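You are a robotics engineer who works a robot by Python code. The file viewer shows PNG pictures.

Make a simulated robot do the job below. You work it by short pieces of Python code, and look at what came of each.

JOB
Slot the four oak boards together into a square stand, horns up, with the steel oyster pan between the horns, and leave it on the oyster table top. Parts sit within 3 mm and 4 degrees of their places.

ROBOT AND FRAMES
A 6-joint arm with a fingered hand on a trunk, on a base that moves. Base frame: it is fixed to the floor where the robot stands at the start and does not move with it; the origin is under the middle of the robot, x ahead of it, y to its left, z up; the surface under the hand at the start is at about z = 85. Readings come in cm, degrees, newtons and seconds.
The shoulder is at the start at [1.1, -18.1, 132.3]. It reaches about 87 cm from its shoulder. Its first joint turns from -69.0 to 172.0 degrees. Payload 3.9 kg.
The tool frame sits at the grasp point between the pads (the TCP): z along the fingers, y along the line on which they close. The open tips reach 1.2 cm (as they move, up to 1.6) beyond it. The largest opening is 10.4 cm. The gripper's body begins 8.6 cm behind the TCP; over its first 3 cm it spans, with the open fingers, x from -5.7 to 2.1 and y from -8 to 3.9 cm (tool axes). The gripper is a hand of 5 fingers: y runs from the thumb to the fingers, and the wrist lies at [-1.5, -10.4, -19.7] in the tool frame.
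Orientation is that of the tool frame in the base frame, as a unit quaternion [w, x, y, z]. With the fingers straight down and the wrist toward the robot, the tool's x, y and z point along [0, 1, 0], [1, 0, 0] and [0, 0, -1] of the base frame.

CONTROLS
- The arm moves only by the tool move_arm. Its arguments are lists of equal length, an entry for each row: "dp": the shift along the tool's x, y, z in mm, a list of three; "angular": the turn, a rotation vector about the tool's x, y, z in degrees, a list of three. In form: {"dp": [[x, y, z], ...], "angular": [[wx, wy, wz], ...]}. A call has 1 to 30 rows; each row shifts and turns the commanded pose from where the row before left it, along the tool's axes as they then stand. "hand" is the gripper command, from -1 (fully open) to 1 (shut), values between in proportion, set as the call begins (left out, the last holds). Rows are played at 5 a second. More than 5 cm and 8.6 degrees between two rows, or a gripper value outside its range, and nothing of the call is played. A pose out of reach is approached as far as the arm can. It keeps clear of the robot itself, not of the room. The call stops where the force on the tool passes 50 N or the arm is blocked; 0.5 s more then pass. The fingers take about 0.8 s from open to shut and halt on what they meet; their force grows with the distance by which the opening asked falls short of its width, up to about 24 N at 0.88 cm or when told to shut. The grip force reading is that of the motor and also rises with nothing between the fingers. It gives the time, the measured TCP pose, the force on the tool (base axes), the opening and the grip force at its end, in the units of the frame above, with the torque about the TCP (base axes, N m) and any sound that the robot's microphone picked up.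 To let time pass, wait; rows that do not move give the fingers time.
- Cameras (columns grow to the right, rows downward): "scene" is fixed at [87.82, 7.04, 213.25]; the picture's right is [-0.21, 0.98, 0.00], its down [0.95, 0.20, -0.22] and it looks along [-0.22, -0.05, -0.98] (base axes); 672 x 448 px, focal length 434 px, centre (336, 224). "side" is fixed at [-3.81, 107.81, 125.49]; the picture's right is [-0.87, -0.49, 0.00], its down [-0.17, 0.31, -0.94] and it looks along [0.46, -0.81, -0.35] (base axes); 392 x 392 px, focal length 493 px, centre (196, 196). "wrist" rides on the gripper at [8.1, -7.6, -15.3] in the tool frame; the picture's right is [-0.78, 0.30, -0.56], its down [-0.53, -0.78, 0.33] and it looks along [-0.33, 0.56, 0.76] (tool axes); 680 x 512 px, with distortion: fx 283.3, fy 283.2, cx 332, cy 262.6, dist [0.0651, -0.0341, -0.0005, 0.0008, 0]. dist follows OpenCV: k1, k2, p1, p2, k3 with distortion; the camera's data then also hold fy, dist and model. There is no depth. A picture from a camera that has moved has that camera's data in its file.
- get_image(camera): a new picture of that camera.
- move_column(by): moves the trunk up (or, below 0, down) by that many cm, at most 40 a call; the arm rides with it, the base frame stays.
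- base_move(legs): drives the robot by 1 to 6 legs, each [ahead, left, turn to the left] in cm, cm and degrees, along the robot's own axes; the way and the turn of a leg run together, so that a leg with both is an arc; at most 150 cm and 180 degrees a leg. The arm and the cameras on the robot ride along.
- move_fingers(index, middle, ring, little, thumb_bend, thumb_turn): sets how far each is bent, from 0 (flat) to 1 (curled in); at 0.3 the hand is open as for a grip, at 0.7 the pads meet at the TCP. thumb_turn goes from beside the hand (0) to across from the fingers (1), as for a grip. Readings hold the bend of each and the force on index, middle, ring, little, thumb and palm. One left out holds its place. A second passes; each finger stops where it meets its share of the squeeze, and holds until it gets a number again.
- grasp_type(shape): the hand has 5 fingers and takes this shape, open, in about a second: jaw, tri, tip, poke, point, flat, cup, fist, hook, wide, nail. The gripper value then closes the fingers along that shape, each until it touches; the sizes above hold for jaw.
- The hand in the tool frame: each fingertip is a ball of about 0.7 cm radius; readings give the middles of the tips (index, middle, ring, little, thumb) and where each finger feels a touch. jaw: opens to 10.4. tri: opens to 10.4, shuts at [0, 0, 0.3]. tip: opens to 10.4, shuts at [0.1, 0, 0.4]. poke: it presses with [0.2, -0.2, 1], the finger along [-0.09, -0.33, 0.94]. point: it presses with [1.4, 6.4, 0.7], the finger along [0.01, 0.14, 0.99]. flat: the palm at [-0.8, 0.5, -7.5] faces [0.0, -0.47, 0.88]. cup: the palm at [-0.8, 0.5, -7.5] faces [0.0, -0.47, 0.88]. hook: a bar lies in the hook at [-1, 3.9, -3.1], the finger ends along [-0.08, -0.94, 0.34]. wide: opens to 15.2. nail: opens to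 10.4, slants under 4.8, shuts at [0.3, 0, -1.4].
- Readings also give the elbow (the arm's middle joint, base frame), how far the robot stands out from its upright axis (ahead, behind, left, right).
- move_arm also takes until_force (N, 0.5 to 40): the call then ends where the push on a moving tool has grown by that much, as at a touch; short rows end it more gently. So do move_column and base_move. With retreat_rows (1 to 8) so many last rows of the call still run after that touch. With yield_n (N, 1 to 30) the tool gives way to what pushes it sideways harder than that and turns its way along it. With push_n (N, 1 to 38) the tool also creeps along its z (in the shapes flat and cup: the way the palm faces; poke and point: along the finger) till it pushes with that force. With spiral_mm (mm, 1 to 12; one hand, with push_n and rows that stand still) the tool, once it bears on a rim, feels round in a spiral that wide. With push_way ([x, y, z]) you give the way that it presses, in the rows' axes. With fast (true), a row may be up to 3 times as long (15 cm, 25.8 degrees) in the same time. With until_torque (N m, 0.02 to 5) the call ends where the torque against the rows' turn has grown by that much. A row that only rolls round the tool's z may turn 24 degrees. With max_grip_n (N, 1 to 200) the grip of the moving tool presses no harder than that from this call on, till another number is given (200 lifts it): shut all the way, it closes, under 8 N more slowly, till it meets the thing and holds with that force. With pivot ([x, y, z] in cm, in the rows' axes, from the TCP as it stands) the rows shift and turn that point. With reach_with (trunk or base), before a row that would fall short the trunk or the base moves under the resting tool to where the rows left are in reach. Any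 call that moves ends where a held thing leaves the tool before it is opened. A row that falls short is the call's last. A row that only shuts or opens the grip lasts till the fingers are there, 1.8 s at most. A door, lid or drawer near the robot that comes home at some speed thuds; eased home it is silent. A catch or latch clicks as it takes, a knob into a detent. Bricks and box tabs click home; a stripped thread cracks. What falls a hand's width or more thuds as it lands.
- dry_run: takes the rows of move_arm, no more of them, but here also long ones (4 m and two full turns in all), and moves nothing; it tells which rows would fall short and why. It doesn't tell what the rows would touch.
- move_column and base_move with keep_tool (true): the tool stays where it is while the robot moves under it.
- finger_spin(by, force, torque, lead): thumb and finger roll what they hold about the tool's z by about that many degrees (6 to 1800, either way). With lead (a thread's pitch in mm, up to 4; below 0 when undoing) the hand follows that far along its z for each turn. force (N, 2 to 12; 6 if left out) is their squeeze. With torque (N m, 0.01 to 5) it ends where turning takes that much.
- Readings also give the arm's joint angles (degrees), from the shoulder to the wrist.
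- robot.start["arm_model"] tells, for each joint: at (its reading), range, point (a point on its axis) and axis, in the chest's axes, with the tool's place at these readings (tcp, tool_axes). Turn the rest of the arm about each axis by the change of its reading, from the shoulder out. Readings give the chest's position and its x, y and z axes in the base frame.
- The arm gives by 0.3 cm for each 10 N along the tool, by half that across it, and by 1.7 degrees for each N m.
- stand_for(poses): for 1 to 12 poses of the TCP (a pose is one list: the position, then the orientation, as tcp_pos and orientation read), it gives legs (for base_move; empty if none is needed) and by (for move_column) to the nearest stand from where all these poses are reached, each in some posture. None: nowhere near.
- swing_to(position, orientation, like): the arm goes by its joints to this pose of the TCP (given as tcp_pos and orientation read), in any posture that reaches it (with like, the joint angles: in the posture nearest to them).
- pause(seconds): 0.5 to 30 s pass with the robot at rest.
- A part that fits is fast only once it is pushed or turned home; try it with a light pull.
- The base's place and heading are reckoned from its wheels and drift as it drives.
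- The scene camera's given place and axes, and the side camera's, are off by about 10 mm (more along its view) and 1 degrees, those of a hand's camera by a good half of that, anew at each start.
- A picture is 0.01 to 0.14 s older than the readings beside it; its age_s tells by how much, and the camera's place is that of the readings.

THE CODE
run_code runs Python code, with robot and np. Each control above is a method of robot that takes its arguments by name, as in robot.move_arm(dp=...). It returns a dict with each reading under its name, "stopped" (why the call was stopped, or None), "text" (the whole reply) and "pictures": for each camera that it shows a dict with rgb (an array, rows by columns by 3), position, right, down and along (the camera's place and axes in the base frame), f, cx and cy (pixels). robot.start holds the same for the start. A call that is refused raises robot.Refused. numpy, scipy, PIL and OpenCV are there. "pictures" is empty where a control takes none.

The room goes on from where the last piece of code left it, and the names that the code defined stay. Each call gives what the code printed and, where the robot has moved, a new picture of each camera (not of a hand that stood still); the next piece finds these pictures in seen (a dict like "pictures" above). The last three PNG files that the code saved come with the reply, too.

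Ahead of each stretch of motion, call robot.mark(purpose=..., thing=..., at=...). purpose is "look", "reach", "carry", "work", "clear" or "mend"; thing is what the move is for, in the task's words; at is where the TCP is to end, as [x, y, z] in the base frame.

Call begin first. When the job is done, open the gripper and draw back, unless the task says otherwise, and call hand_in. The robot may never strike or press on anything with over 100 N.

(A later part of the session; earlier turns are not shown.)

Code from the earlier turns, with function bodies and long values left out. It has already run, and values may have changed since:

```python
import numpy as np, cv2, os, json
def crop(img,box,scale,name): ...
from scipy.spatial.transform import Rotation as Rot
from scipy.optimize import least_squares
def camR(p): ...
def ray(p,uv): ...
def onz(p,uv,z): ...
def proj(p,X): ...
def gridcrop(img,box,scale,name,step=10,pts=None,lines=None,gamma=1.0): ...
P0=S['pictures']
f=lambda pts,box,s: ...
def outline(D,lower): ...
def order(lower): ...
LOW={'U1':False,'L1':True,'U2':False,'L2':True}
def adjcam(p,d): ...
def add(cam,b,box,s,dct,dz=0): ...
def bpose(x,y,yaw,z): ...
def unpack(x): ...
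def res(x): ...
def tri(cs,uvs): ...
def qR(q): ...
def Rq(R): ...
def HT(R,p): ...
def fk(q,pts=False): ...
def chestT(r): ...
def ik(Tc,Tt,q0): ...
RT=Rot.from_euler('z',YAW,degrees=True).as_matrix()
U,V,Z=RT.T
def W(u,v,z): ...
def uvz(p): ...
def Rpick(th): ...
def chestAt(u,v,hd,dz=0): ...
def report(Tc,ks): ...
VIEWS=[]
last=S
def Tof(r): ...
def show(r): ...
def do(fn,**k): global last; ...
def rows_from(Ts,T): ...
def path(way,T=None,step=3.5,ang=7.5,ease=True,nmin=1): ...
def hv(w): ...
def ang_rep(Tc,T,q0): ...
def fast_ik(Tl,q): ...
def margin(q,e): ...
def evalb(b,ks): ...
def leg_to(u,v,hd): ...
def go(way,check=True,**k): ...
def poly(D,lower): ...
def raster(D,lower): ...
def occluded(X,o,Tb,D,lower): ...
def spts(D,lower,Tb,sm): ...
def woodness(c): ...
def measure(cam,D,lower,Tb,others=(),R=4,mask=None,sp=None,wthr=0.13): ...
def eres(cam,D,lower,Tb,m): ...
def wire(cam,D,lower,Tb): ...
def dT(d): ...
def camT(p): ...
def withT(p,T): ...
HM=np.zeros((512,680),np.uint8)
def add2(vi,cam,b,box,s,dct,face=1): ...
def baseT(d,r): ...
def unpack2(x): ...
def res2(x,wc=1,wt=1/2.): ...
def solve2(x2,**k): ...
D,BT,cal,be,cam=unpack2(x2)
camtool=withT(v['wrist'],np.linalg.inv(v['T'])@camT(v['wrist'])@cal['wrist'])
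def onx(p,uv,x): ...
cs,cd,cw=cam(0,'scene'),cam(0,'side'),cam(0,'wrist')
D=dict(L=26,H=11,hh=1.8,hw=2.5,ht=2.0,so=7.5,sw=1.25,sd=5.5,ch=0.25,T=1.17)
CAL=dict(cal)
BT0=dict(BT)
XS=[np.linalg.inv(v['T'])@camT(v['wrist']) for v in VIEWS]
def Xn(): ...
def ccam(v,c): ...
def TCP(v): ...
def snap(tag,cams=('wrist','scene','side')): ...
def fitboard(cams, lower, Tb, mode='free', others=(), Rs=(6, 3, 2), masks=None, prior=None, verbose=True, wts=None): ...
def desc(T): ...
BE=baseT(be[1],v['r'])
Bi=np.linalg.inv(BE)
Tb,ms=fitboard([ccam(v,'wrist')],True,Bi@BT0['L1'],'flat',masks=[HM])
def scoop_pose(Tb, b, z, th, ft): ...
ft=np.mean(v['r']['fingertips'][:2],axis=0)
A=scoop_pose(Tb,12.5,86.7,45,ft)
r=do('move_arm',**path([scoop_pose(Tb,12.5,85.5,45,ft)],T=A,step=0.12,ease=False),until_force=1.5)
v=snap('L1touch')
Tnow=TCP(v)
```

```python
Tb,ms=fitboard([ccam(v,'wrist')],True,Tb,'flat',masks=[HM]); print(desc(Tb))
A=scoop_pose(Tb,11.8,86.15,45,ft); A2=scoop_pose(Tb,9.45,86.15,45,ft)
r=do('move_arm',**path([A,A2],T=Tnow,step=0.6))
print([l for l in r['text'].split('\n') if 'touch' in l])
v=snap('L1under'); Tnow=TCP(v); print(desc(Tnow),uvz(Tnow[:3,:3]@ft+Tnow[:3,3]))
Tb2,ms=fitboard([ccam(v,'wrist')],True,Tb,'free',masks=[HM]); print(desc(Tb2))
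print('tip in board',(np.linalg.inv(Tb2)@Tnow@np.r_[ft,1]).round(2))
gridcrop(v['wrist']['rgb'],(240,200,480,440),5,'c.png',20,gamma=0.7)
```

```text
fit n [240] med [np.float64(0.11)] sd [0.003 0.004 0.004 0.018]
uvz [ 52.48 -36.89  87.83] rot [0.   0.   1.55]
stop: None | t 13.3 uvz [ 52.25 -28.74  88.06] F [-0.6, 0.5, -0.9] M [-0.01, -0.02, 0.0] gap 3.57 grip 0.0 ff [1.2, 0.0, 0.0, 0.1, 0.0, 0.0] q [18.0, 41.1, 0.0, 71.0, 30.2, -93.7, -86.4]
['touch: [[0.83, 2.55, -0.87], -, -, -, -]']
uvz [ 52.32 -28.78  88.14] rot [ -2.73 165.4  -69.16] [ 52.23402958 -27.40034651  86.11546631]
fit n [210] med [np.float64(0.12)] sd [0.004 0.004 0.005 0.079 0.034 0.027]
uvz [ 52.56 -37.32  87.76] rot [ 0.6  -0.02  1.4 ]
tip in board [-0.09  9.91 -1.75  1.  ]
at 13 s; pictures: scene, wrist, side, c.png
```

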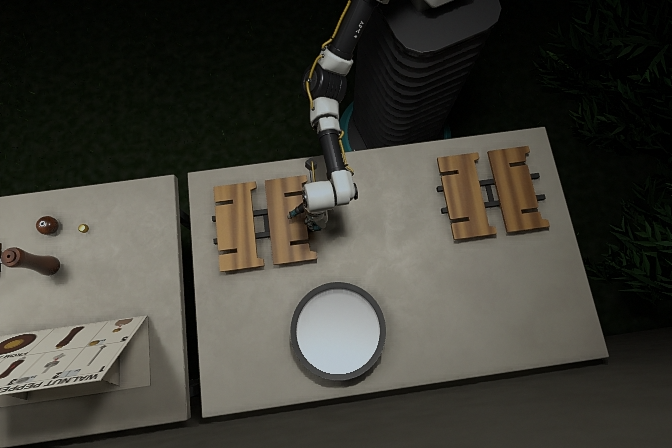

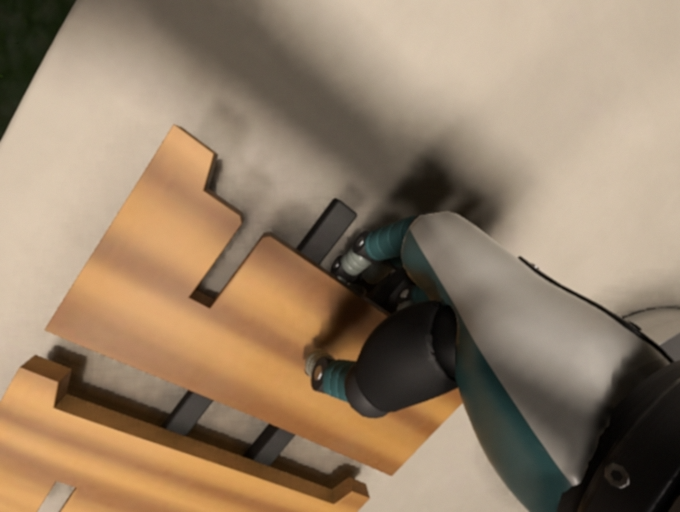

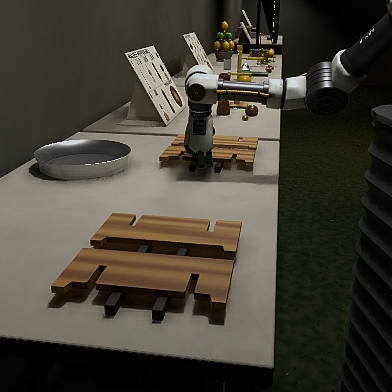

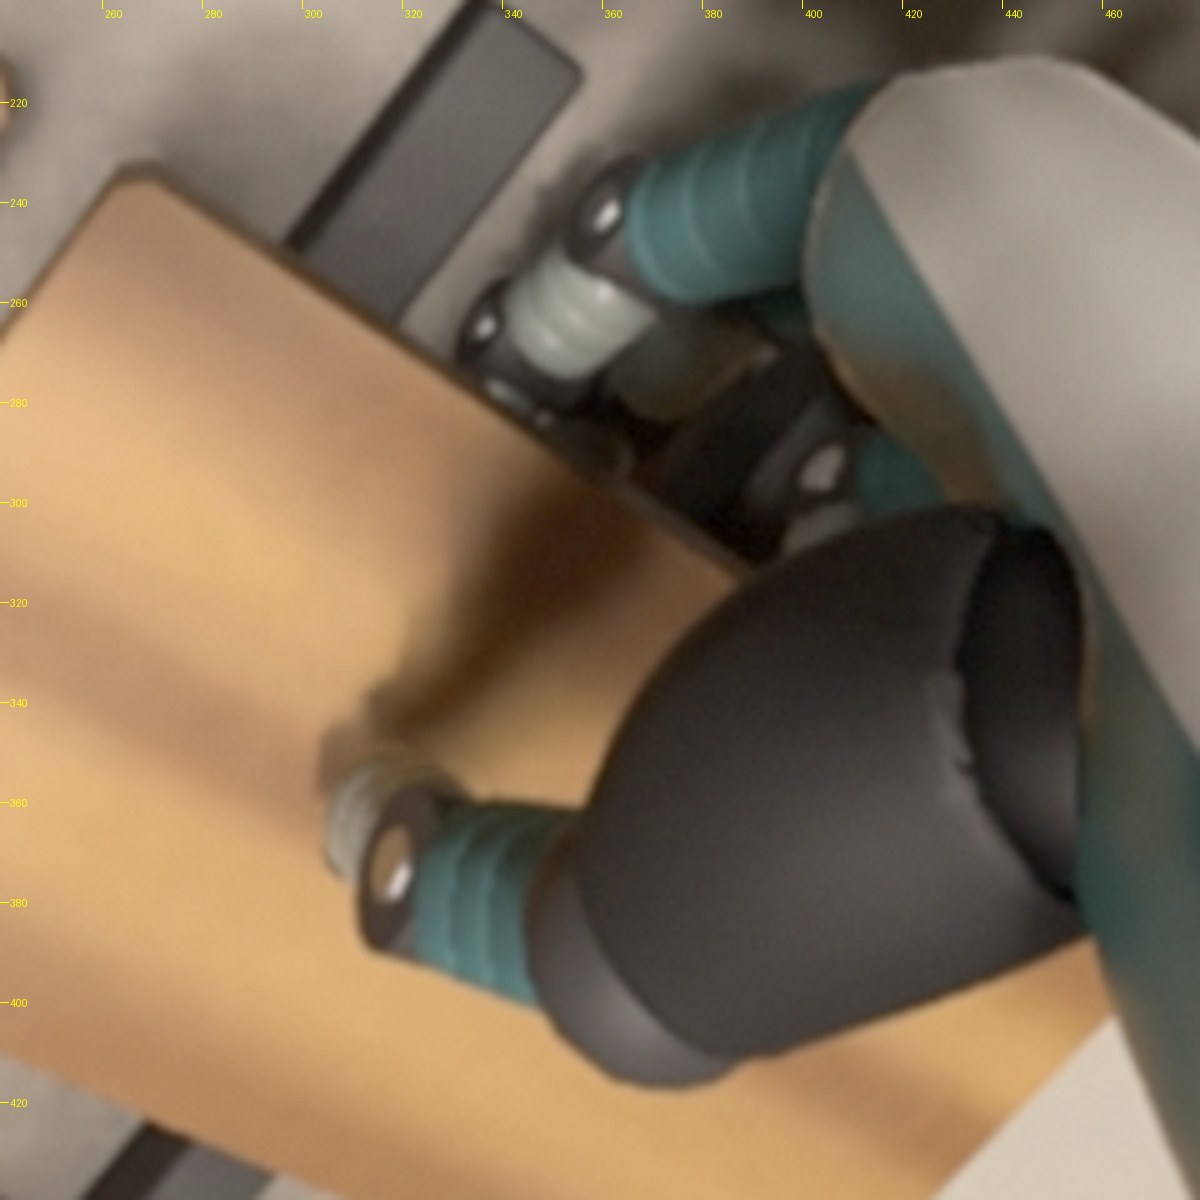

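```python
def arc_rows(Tnow,Tb,b0,gap0,gmax,ft,bias=0.15,n=11):
    bh=Tb[:3,1].copy(); bh[2]=0; bh/=np.linalg.norm(bh); r=0.7
    w=np.ones(n); w[0]=w[-1]=0.4; w[1]=w[-2]=0.8; G=np.radians(gmax)*np.cumsum(w)/w.sum(); out=[]
    for g in G:
        bc=b0-r*g; db=bc*np.cos(g)+r*np.sin(g)-b0-bias*g/G[-1]; dz=bc*np.sin(g)-r*np.cos(g)+r+gap0
        out.append(HT(Tnow[:3,:3],Tnow[:3,3]+bh*db+Z*dz))
    return rows_from(out,Tnow),out[-1]
rw,Te=arc_rows(Tnow,Tb2,9.93,0.12,38,ft)
robot.mark(purpose='work',thing='first lower oak board',at=[float(a) for a in Te[:3,3]])
r=do('move_arm',**rw); print([l for l in r['text'].split('\n') if 'touch' in l])
v=snap('L1tilt'); Tnow=TCP(v)
guess=Tb2@HT(np.eye(3),[0,0,-0.6])@dT(np.array([0,0,0,38,0,0.]))@HT(np.eye(3),[0,0,0.6])
Tb3,ms=fitboard([ccam(v,'wrist')],True,guess,'free',masks=[HM],Rs=(12,8,4,2)); print(desc(Tb3))
print('tip in board',(np.linalg.inv(Tb3)@Tnow@np.r_[ft,1]).round(2))
gridcrop(v['wrist']['rgb'],(0,100,520,512),2.5,'c.png',20,lines=wire(ccam(v,'wrist'),D,True,Tb3))
```

```text
stop: None | t 16.0 uvz [ 52.4  -31.04  94.22] F [0.8, 1.1, -0.6] M [0.0, -0.01, -0.01] gap 3.58 grip 0.1 ff [0.7, 0.4, 0.0, 0.0, 0.0, 0.0] q [18.2, 48.5, 0.0, 76.4, 37.4, -99.5, -85.2]
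['touch: [[0.87, 1.82, 0.3], [-0.94, 1.82, 0.3], -, -, -]']
fit n [166] med [np.float64(0.16)] sd [0.007 0.023 0.014 0.052 0.055 0.042]
uvz [ 52.62 -37.91  87.49] rot [37.59  0.5   1.89]
tip in board [-0.    9.42 -1.41  1.  ]
at 16 s; pictures: scene, wrist, side, c.png
```

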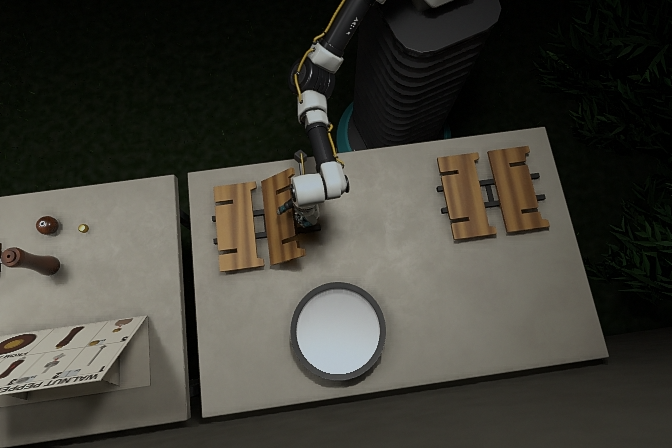

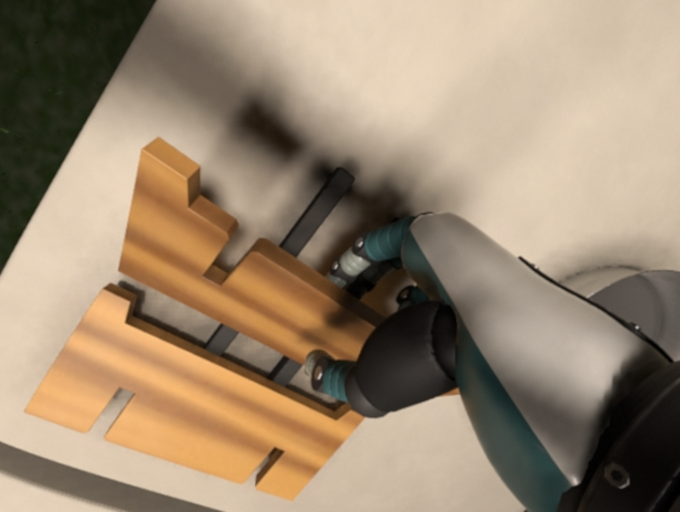

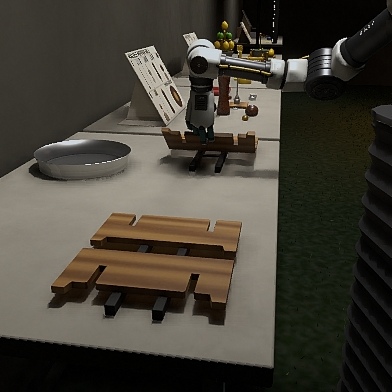

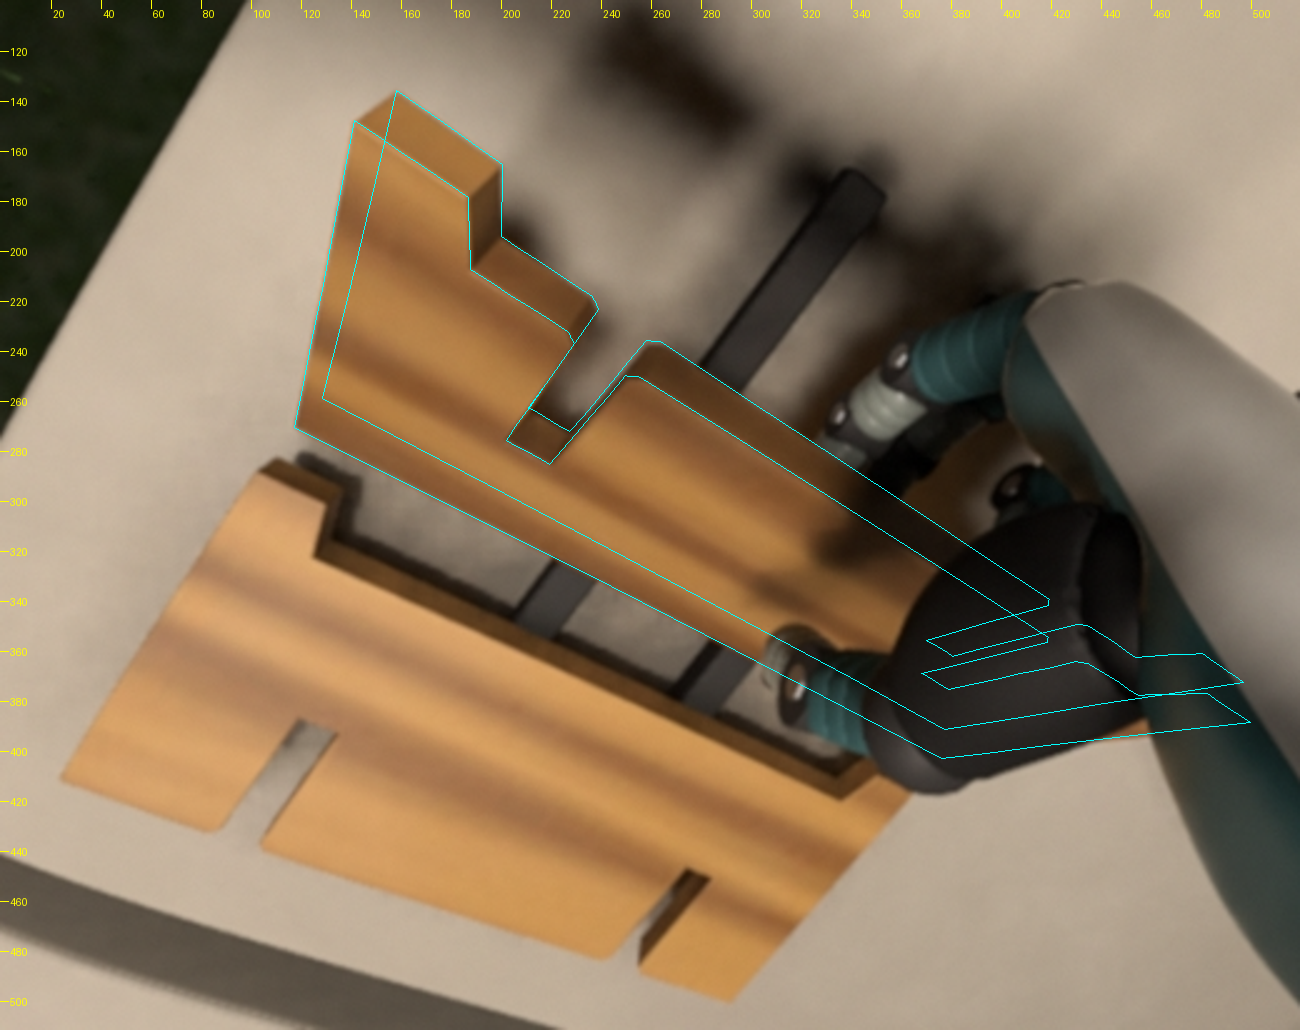

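```python
still=lambda n:dict(dp=[[0,0,0]]*n,angular=[[0,0,0]]*n)
robot.mark(purpose='reach',thing='first lower oak board',at=[float(a) for a in Tnow[:3,3]])
r=do('move_arm',**still(1),hand=1); print([l for l in r['text'].split('\n') if 'touch' in l],r['fingertips'])
v=snap('L1grip'); Tnow=TCP(v)
HMG=np.zeros((512,680),np.uint8)
cv2.fillPoly(HMG,[np.array([(312,300),(330,250),(360,222),(440,203),(530,252),(680,350),(680,512),(520,512),(455,402),(380,412),(340,398),(305,375),(303,335),(312,315)],np.int32)],1)
guess=Tb3@dT(np.array([0,0,0,7,0,0.]))
Tb4,ms=fitboard([ccam(v,'wrist')],True,guess,'free',masks=[HMG],Rs=(12,8,4,2)); print(desc(Tb4))
# nominal in-hand frame: a=-x, b=-z, c=-y
GN=HT(np.array([[-1,0,0],[0,0,-1],[0,-1,0.]]).T,[0,0,0])
def inhand(Tt,Tb):
    G=np.linalg.inv(Tt)@Tb; print('in hand: top middle',(G@[0,11,0,1])[:3].round(2),'rot(tool xyz)',np.degrees(Rot.from_matrix(G[:3,:3]@GN[:3,:3].T).as_rotvec()).round(2)); return G
G=inhand(Tnow,Tb4)
gridcrop(v['wrist']['rgb'],(0,100,520,512),2.5,'c.png',20,lines=wire(ccam(v,'wrist'),D,True,Tb4))
```

```text
stop: None | t 18.7 uvz [ 52.35 -31.07  94.19] F [0.4, 0.9, 0.1] M [0.03, 0.0, 0.04] gap 1.81 grip 23.6 ff [9.6, 8.9, 0.0, 0.1, 17.3, 0.0] q [18.0, 48.6, 0.0, 76.5, 37.6, -99.5, -85.1]
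['touch: [[0.8, 1.23, 0.39], [-0.84, 1.31, 0.18], -, -, [0.08, 0.12, -0.04]]'] [[0.71, 1.66, 0.3], [-0.86, 1.71, 0.34], [-2.55, -0.51, -6.49], [-3.62, -0.66, -6.96], [0.09, -0.46, -0.06]]
fit n [159] med [np.float64(0.15)] sd [0.008 0.031 0.012 0.049 0.047 0.05 ]
uvz [ 52.29 -39.03  85.87] rot [43.72  1.64 -0.37]
in hand: top middle [-0.08  0.41  0.52] rot(tool xyz) [0.79 2.3  0.06]
at 19 s; pictures: scene, wrist, side, c.png
```

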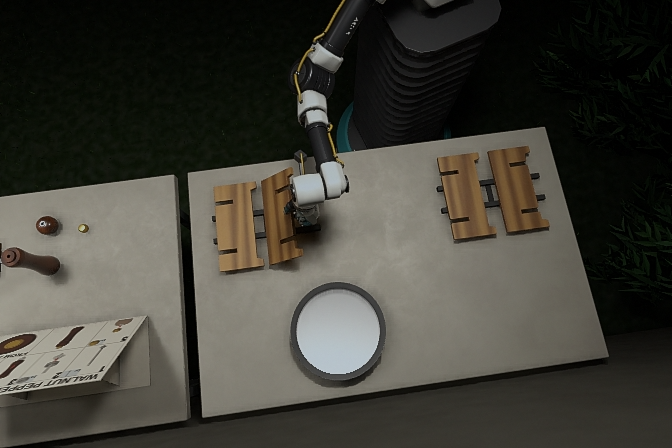

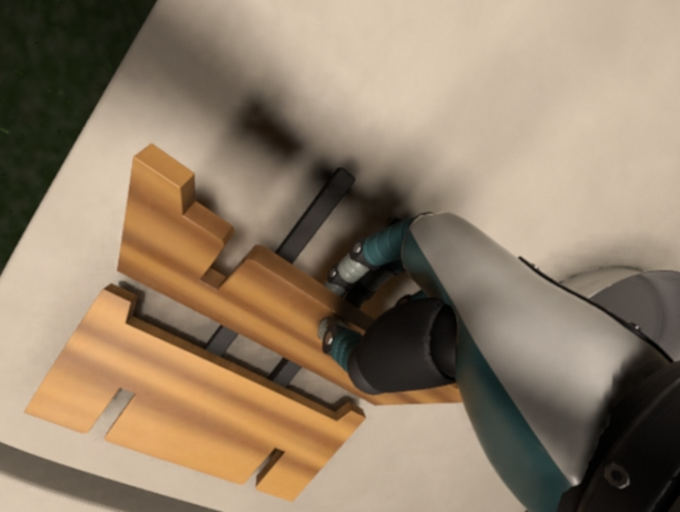

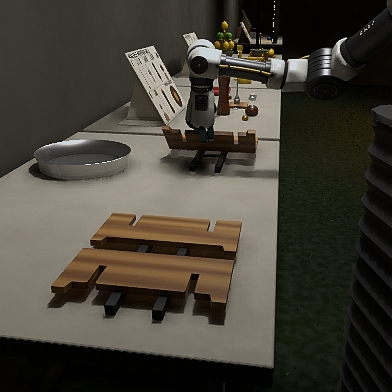

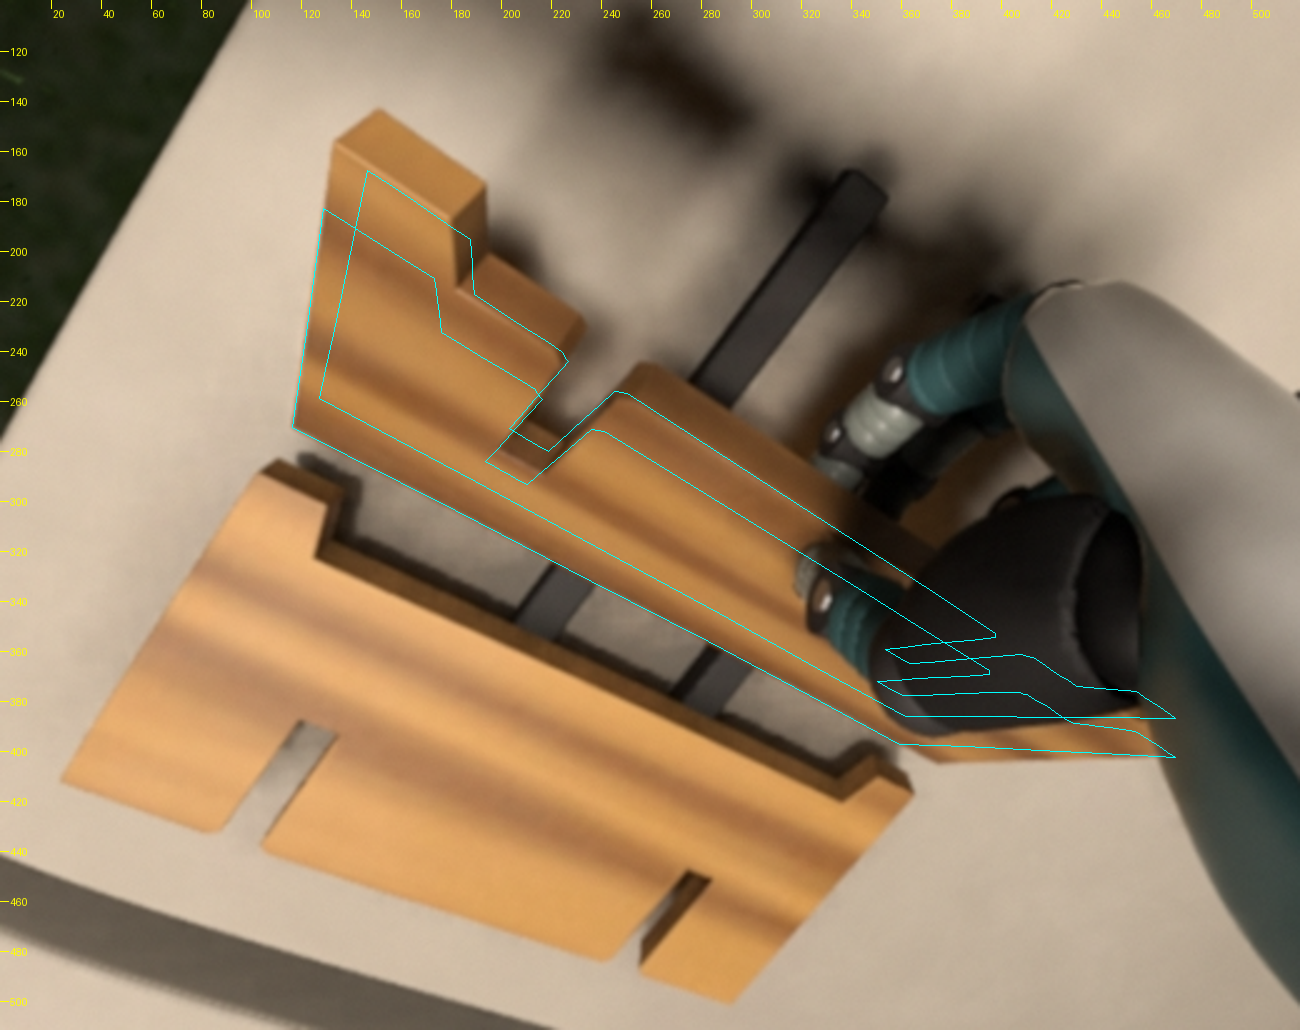

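```python
def multifit(cams,lower,guesses,masks=None,others=(),Rs=(6,4,2),mode='free',wts=None):
    best=None
    for g in guesses:
        try: T,ms=fitboard(cams,lower,g,mode,others=others,masks=masks,Rs=Rs,verbose=False,wts=wts)
        except Exception as e: print('err',e); continue
        sc=sum((np.abs(eres(c,D,lower,T,m))<0.5).sum() for c,m in zip(cams,ms) if len(m))
        if best is None or sc>best[0]: best=(sc,T,ms)
    T,ms=fitboard(cams,lower,best[1],mode,others=others,masks=masks,Rs=(2,),wts=wts); print('inliers',best[0]); return T,ms
Tb4,ms=multifit([ccam(v,'wrist')],True,[Tb3@dT(np.array([0,0,0,a,0,0.])) for a in (2,3,4,5)],[HMG])
print(desc(Tb4)); G=inhand(Tnow,Tb4)
gridcrop(v['wrist']['rgb'],(0,100,520,512),2.5,'c.png',20,lines=wire(ccam(v,'wrist'),D,True,Tb4),pts=ms[0][:,3:5])
```

```text
fit n [171] med [np.float64(0.16)] sd [0.008 0.024 0.012 0.055 0.052 0.045]
inliers 137
uvz [ 52.55 -38.05  87.53] rot [40.21  0.37  1.29]
in hand: top middle [-0.01  0.59 -1.32] rot(tool xyz) [4.33 0.37 0.55]
at 19 s; pictures: c.png
```

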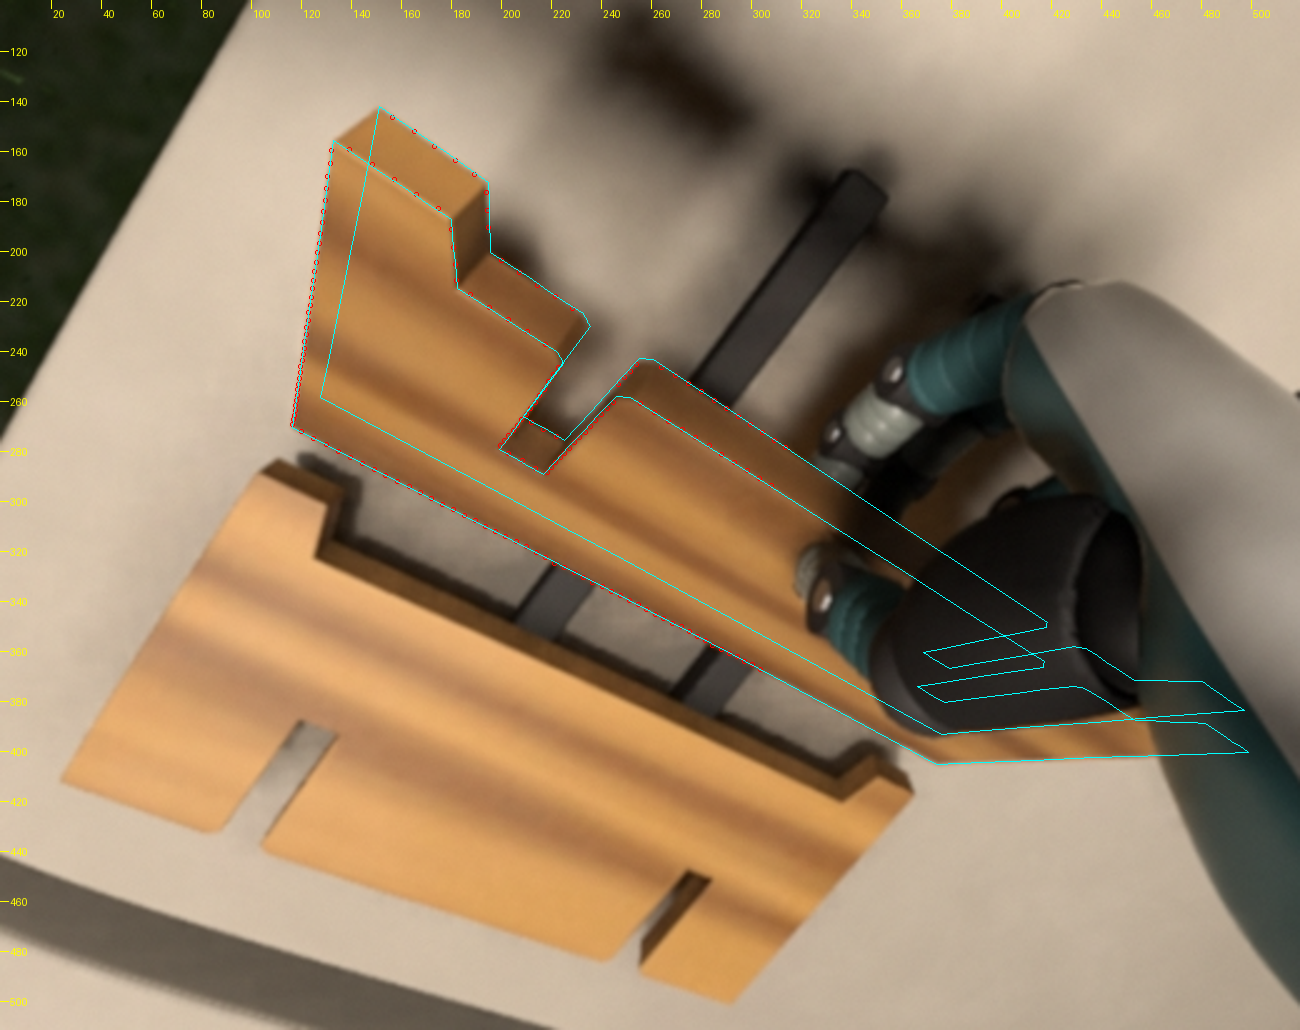

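```python
ZT=85.2; uc,vc=52.0,-5.0
RS=Rot.from_euler('z',19.95,degrees=True).as_matrix()
def Lpose(u,vv,z,tilt=90): return HT(RS@Rot.from_euler('x',tilt,degrees=True).as_matrix(),W(u,vv,z))
Gi=np.linalg.inv(G)
w1=Tb4.copy(); w1[:3,3]+=W(0,0.8,2.0); w1=w1@dT(np.array([0,0,0,4,0,0.]))
way=[w1@Gi,Bi@Lpose(51.5,-26,90.3,74)@Gi,Bi@Lpose(uc,-16,88.8,90)@Gi,Bi@Lpose(uc,vc-7.5,ZT+1.3)@Gi]
robot.mark(purpose='carry',thing='first lower oak board',at=[float(a) for a in (Bi@Lpose(uc,vc-7.5,ZT)@Gi)[:3,3]])
rw=path(way,T=Tnow,step=2.0,ang=5); print(len(rw['dp']),robot.dry_run(**rw)['text'].split('\n')[0])
```

```text
16 every row is in reach
at 19 s; pictures: scene, wrist, side
```

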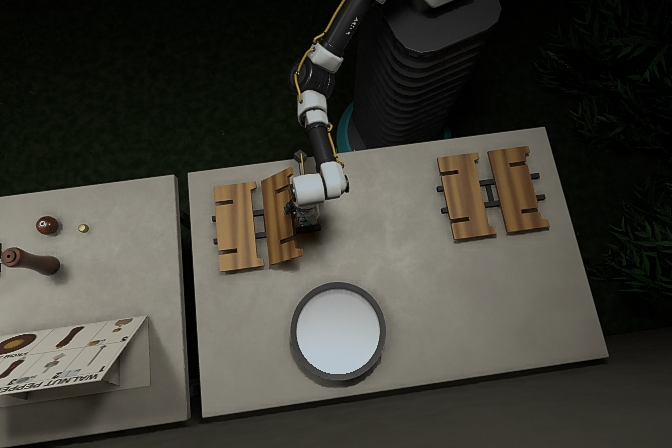

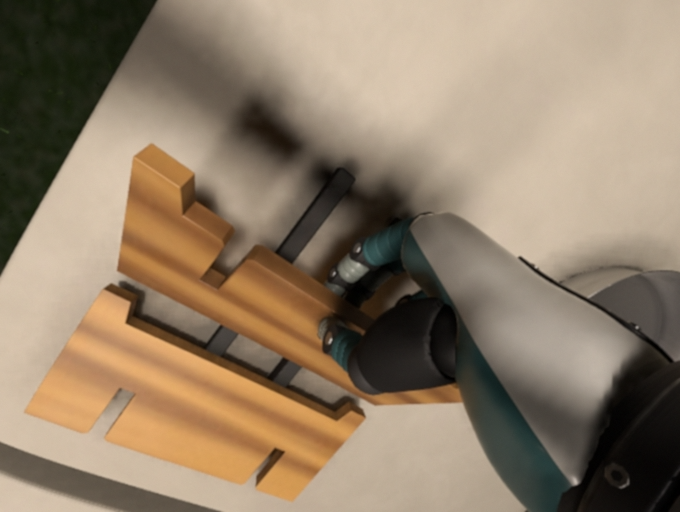

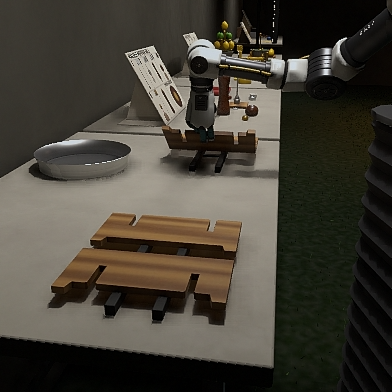

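```python
w1=Tb4.copy(); w1[:3,3]+=W(0,1.0,2.8); w1=w1@dT(np.array([0,0,0,5,0,0.]))
way=[w1@Gi,Bi@Lpose(51.5,-26,91.2,74)@Gi,Bi@Lpose(uc,-16,89.0,90)@Gi,Bi@Lpose(uc,vc-7.5,ZT+1.5)@Gi]
r=do('move_arm',**path(way,T=Tnow,step=2.0,ang=5)); print([l for l in r['text'].split('\n') if 'touch' in l],r['fingertips'])
v=snap('L1hover'); Tnow=TCP(v)
Tb5,ms=multifit([ccam(v,'wrist')],True,[Tnow@dT(np.array([0,0,0,a,0,0.]))@G for a in (-6,-3,0,3,6,10)],[HMG])
print(desc(Tb5)); G=inhand(Tnow,Tb5)
gridcrop(v['wrist']['rgb'],(0,100,520,512),2.5,'c.png',20,lines=wire(ccam(v,'wrist'),D,True,Tb5),pts=ms[0][:,3:5])
```

```text
stop: None | t 22.3 uvz [ 52.73 -12.31  96.34] F [-0.3, 0.6, -2.4] M [0.0, -0.01, -0.02] gap 1.68 grip 23.8 ff [9.5, 7.6, 0.0, 0.0, 17.3, 0.1] q [18.9, 54.0, 0.0, 79.5, 92.7, -93.9, -76.3]
['touch: [[0.9, 1.17, 0.21], [-0.9, 1.17, 0.17], -, -, [0.18, 0.01, 0.12]]'] [[0.88, 1.69, 0.33], [-0.92, 1.8, 0.21], [-2.59, -0.37, -6.56], [-3.62, -0.66, -6.96], [0.22, -0.51, 0.02]]
fit n [179] med [np.float64(0.12)] sd [0.008 0.015 0.006 0.039 0.03  0.047]
inliers 149
uvz [ 52.48 -11.13  86.7 ] rot [94.13  1.01 -0.25]
in hand: top middle [-0.03  0.42 -1.23] rot(tool xyz) [0.57 1.05 1.49]
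at 22 s; pictures: scene, wrist, side, c.png
```

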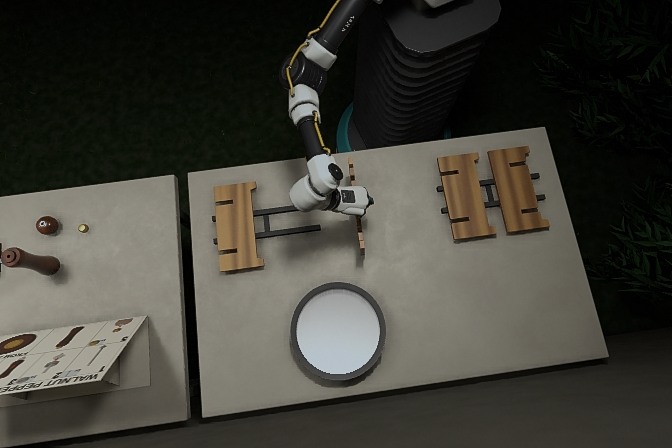

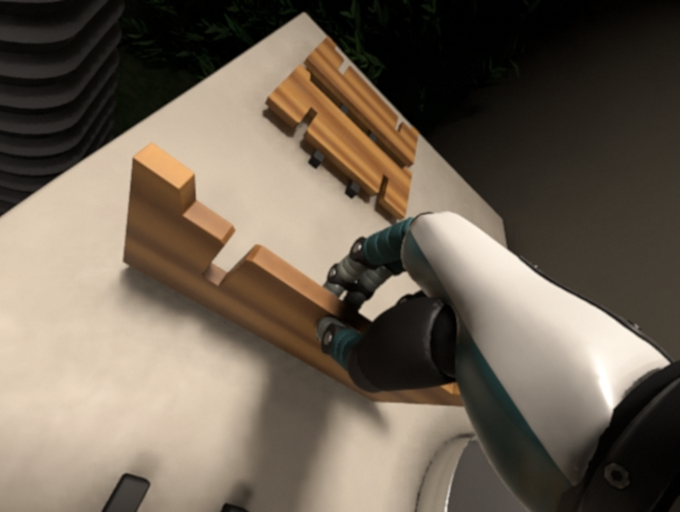

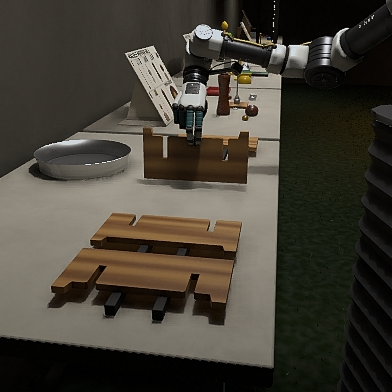

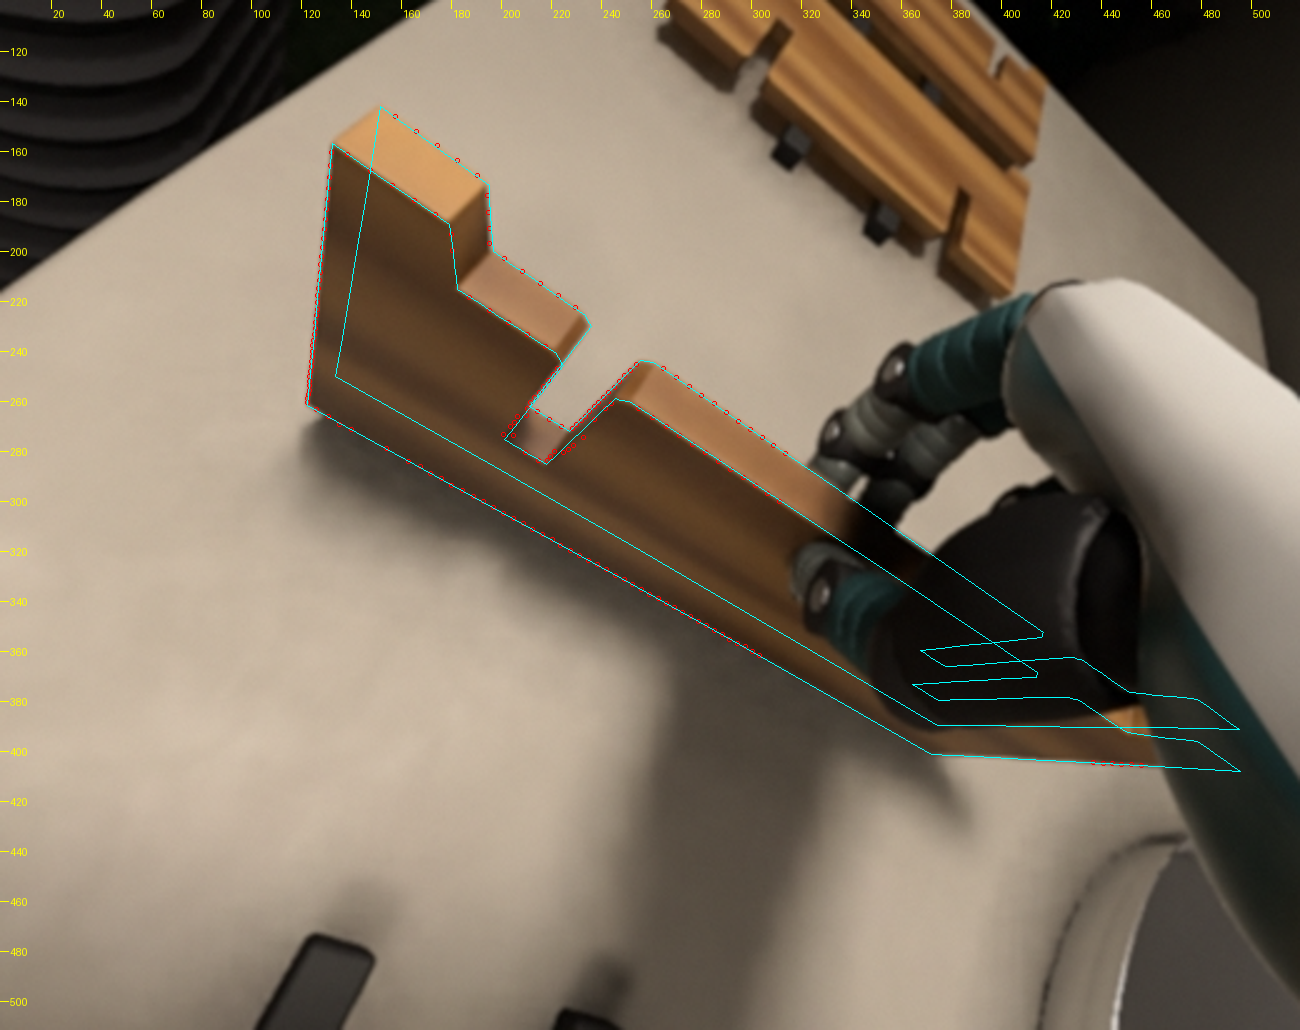

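```python
D['T']=1.2; D['sw']=1.27
def ori(T):
    a,b,c=T[:3,:3].T
    return 'uvz %s yaw %.2f pitch(a up) %.2f lean(b toward c) %.2f'%(uvz(T[:3,3]).round(2),np.degrees(np.arctan2(a[1],a[0])),np.degrees(np.arcsin(a[2])),-np.degrees(np.arcsin(c[2])))
Tw,ms=fitboard([ccam(v,'wrist')],True,Tb5,masks=[HMG],Rs=(3,2)); print('wrist',ori(BE@Tw))
oth=[(BT0[k],LOW[k]) for k in ('U1','U2','L2')]
Tf,ms=fitboard([ccam(v,'scene'),ccam(v,'side')],True,BE@Tw,Rs=(5,4,2),others=oth); print('fixed',ori(Tf))
gridcrop(v['scene']['rgb'],(320,145,400,275),8,'a.png',10,lines=wire(ccam(v,'scene'),D,True,Tf),pts=ms[0][:,3:5])
gridcrop(v['side']['rgb'],(130,110,270,200),8,'b.png',10,lines=wire(ccam(v,'side'),D,True,Tf),pts=ms[1][:,3:5])
for k in ('U2','L2'):
    T,_=fitboard([ccam(v,'wrist')],LOW[k],Bi@BT0[k],'flat',masks=[HMG],others=[(Bi@BT0[j],LOW[j]) for j in ('U2','L2') if j!=k]); print(k,desc(BE@T),desc(BT0[k]))
```

```text
fit n [178] med [np.float64(0.14)] sd [0.008 0.016 0.007 0.039 0.035 0.048]
wrist uvz [ 51.81 -12.02  86.66] yaw 18.95 pitch(a up) -0.82 lean(b toward c) 4.16
fit n [46, 139] med [np.float64(0.11), np.float64(0.13)] sd [0.021 0.015 0.033 0.231 0.101 0.1  ]
fixed uvz [ 51.81 -11.79  86.76] yaw 19.00 pitch(a up) -0.71 lean(b toward c) 4.45
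fit n [269] med [np.float64(0.21)] sd [0.012 0.027 0.014 0.073]
U2 uvz [50.93 15.16 87.71] rot [0.   0.   0.27] uvz [51.   15.3  87.65] rot [0.   0.   0.27]
fit n [211] med [np.float64(0.15)] sd [0.026 0.049 0.021 0.112]
L2 uvz [50.88 31.24 87.69] rot [0.   0.   0.46] uvz [50.99 31.33 87.65] rot [0.   0.   0.29]
at 22 s; pictures: a.png, b.png
```

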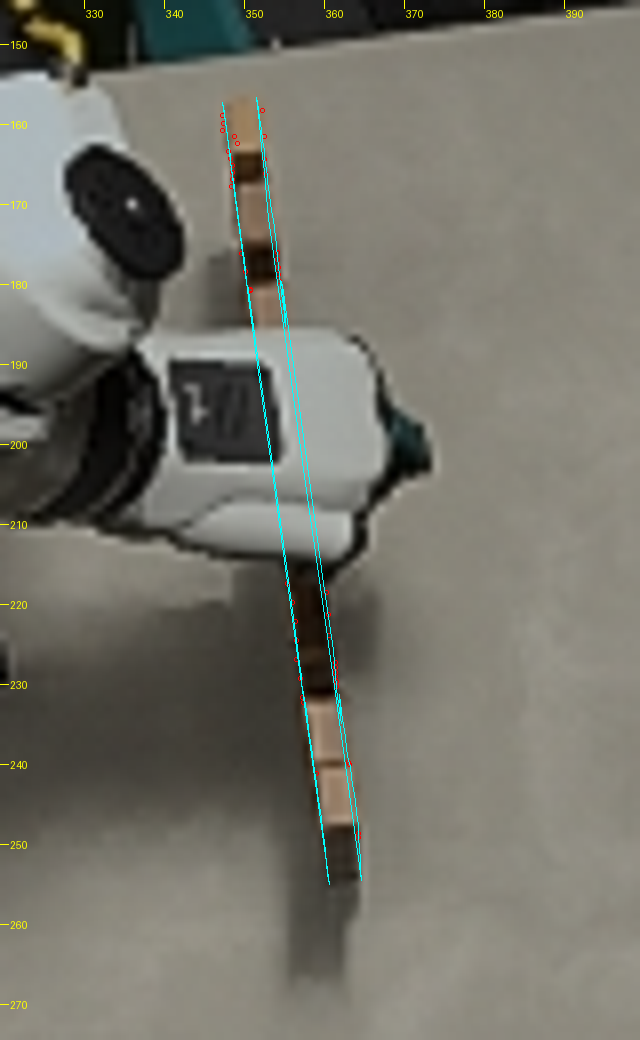

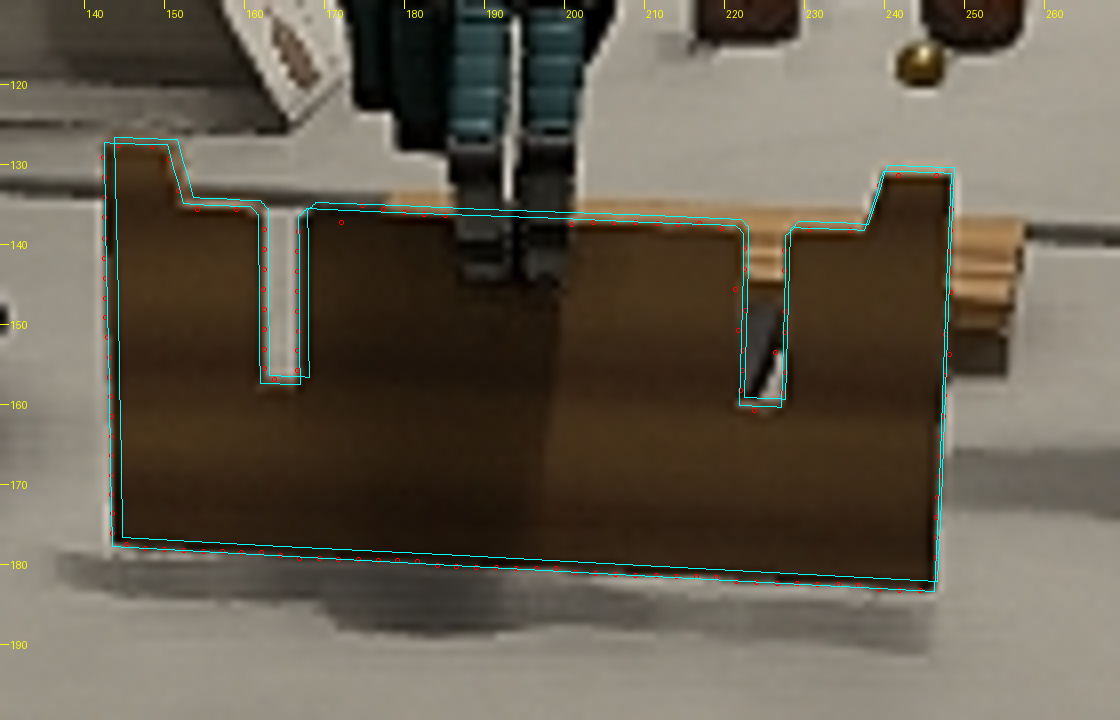

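```python
G=np.linalg.inv(Tnow)@Tw; Gi=np.linalg.inv(G)
def rows_cat(*rs): return dict(dp=sum([r['dp'] for r in rs],[]),angular=sum([r['angular'] for r in rs],[]))
A=Bi@Lpose(uc,vc-7.5,ZT+0.45)@Gi; A2=Bi@Lpose(uc,vc-7.5,ZT-0.4)@Gi
rw=rows_cat(path([A],T=Tnow,step=0.4,ang=1.5),path([A2],T=A,step=0.1,ease=False))
r=do('move_arm',**rw,until_force=2.5)
v=snap('L1down'); Tnow=TCP(v)
Tw,ms=multifit([ccam(v,'wrist')],True,[Tnow@dT(np.array([0,0,0,a,0,0.]))@G for a in (-2,0,2)],[HMG]); print('wrist',ori(BE@Tw)); G=inhand(Tnow,Tw)
Tf,ms=fitboard([ccam(v,'scene'),ccam(v,'side')],True,BE@Tw,Rs=(5,4,2),others=oth); print('fixed',ori(Tf))
```

```text
stop: stopped in row 14: the force on the tool changed by as much as was asked; the commanded pose now lies on the row's line, as far along as the tool got | t 25.7 uvz [ 52.81 -12.03  95.03] F [-0.7, 0.7, -0.3] M [-0.03, -0.01, 0.02] gap 1.69 grip 24.7 ff [10.5, 8.8, 0.1, 0.0, 19.3, 0.0] q [18.2, 51.6, 0.0, 81.9, 86.4, -93.7, -75.7]
fit n [178] med [np.float64(0.1)] sd [0.007 0.016 0.007 0.034 0.034 0.045]
inliers 156
wrist uvz [ 52.05 -12.44  85.14] yaw 19.73 pitch(a up) -0.13 lean(b toward c) -0.58
in hand: top middle [-0.03  0.48 -1.19] rot(tool xyz) [1.01 1.4  1.34]
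fit n [60, 137] med [np.float64(0.21), np.float64(0.11)] sd [0.021 0.02  0.05  0.28  0.145 0.11 ]
fixed uvz [ 51.99 -12.34  85.27] yaw 19.68 pitch(a up) -0.03 lean(b toward c) -1.15
at 26 s; pictures: scene, wrist, side
```

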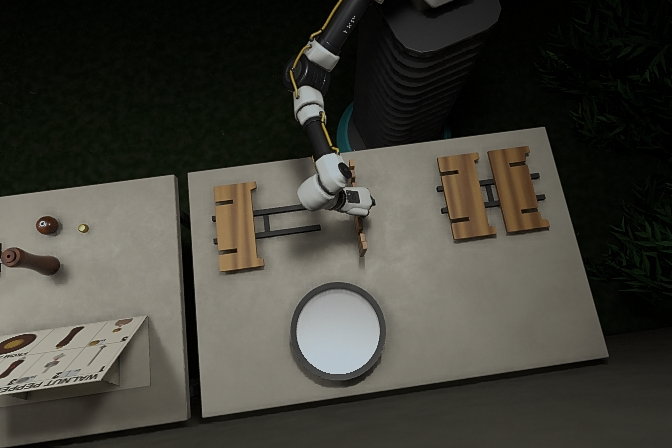

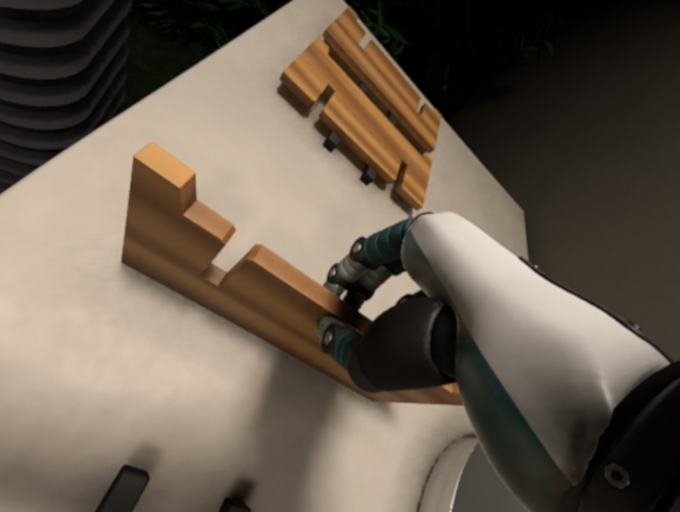

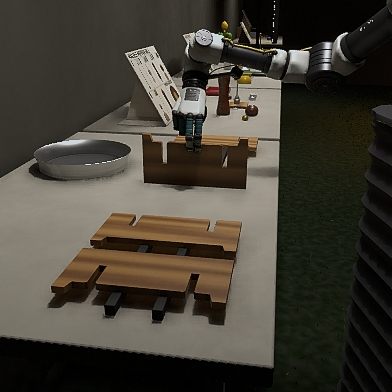

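```python
robot.mark(purpose='clear',thing='first lower oak board',at=[float(a) for a in Tnow[:3,3]+[0,0,6]])
r=do('move_arm',**still(3),max_grip_n=2); print([l for l in r['text'].split('\n') if 'touch' in l],r['fingertips'])
v=snap('L1ease'); Tnow=TCP(v)
Tw,ms=multifit([ccam(v,'wrist')],True,[Tw@dT(np.array([0,0,0,a,0,0.])) for a in (-2,0,2)],[HMG]); print('wrist',ori(BE@Tw)); G=inhand(Tnow,Tw)
```

```text
stop: None | t 26.7 uvz [ 52.81 -12.05  95.08] F [-0.5, -0.9, 1.3] M [-0.03, 0.05, 0.03] gap 1.71 grip 3.4 ff [0.7, 0.2, 0.0, 0.0, 0.8, 0.0] q [18.2, 51.7, 0.0, 81.9, 86.5, -93.7, -75.7]
['touch: [[0.84, 1.15, 0.4], -, -, -, [0.09, -0.09, 0.1]]'] [[0.82, 1.76, 0.42], [-0.77, 1.76, 0.24], [-2.59, -0.37, -6.56], [-3.62, -0.66, -6.96], [0.1, -0.79, 0.12]]
fit n [182] med [np.float64(0.11)] sd [0.007 0.015 0.006 0.032 0.029 0.045]
inliers 161
wrist uvz [ 52.06 -12.44  85.13] yaw 19.75 pitch(a up) -0.11 lean(b toward c) 0.17
in hand: top middle [-0.03  0.36 -1.13] rot(tool xyz) [0.25 1.4  1.32]
at 27 s; pictures: scene, wrist, side
```

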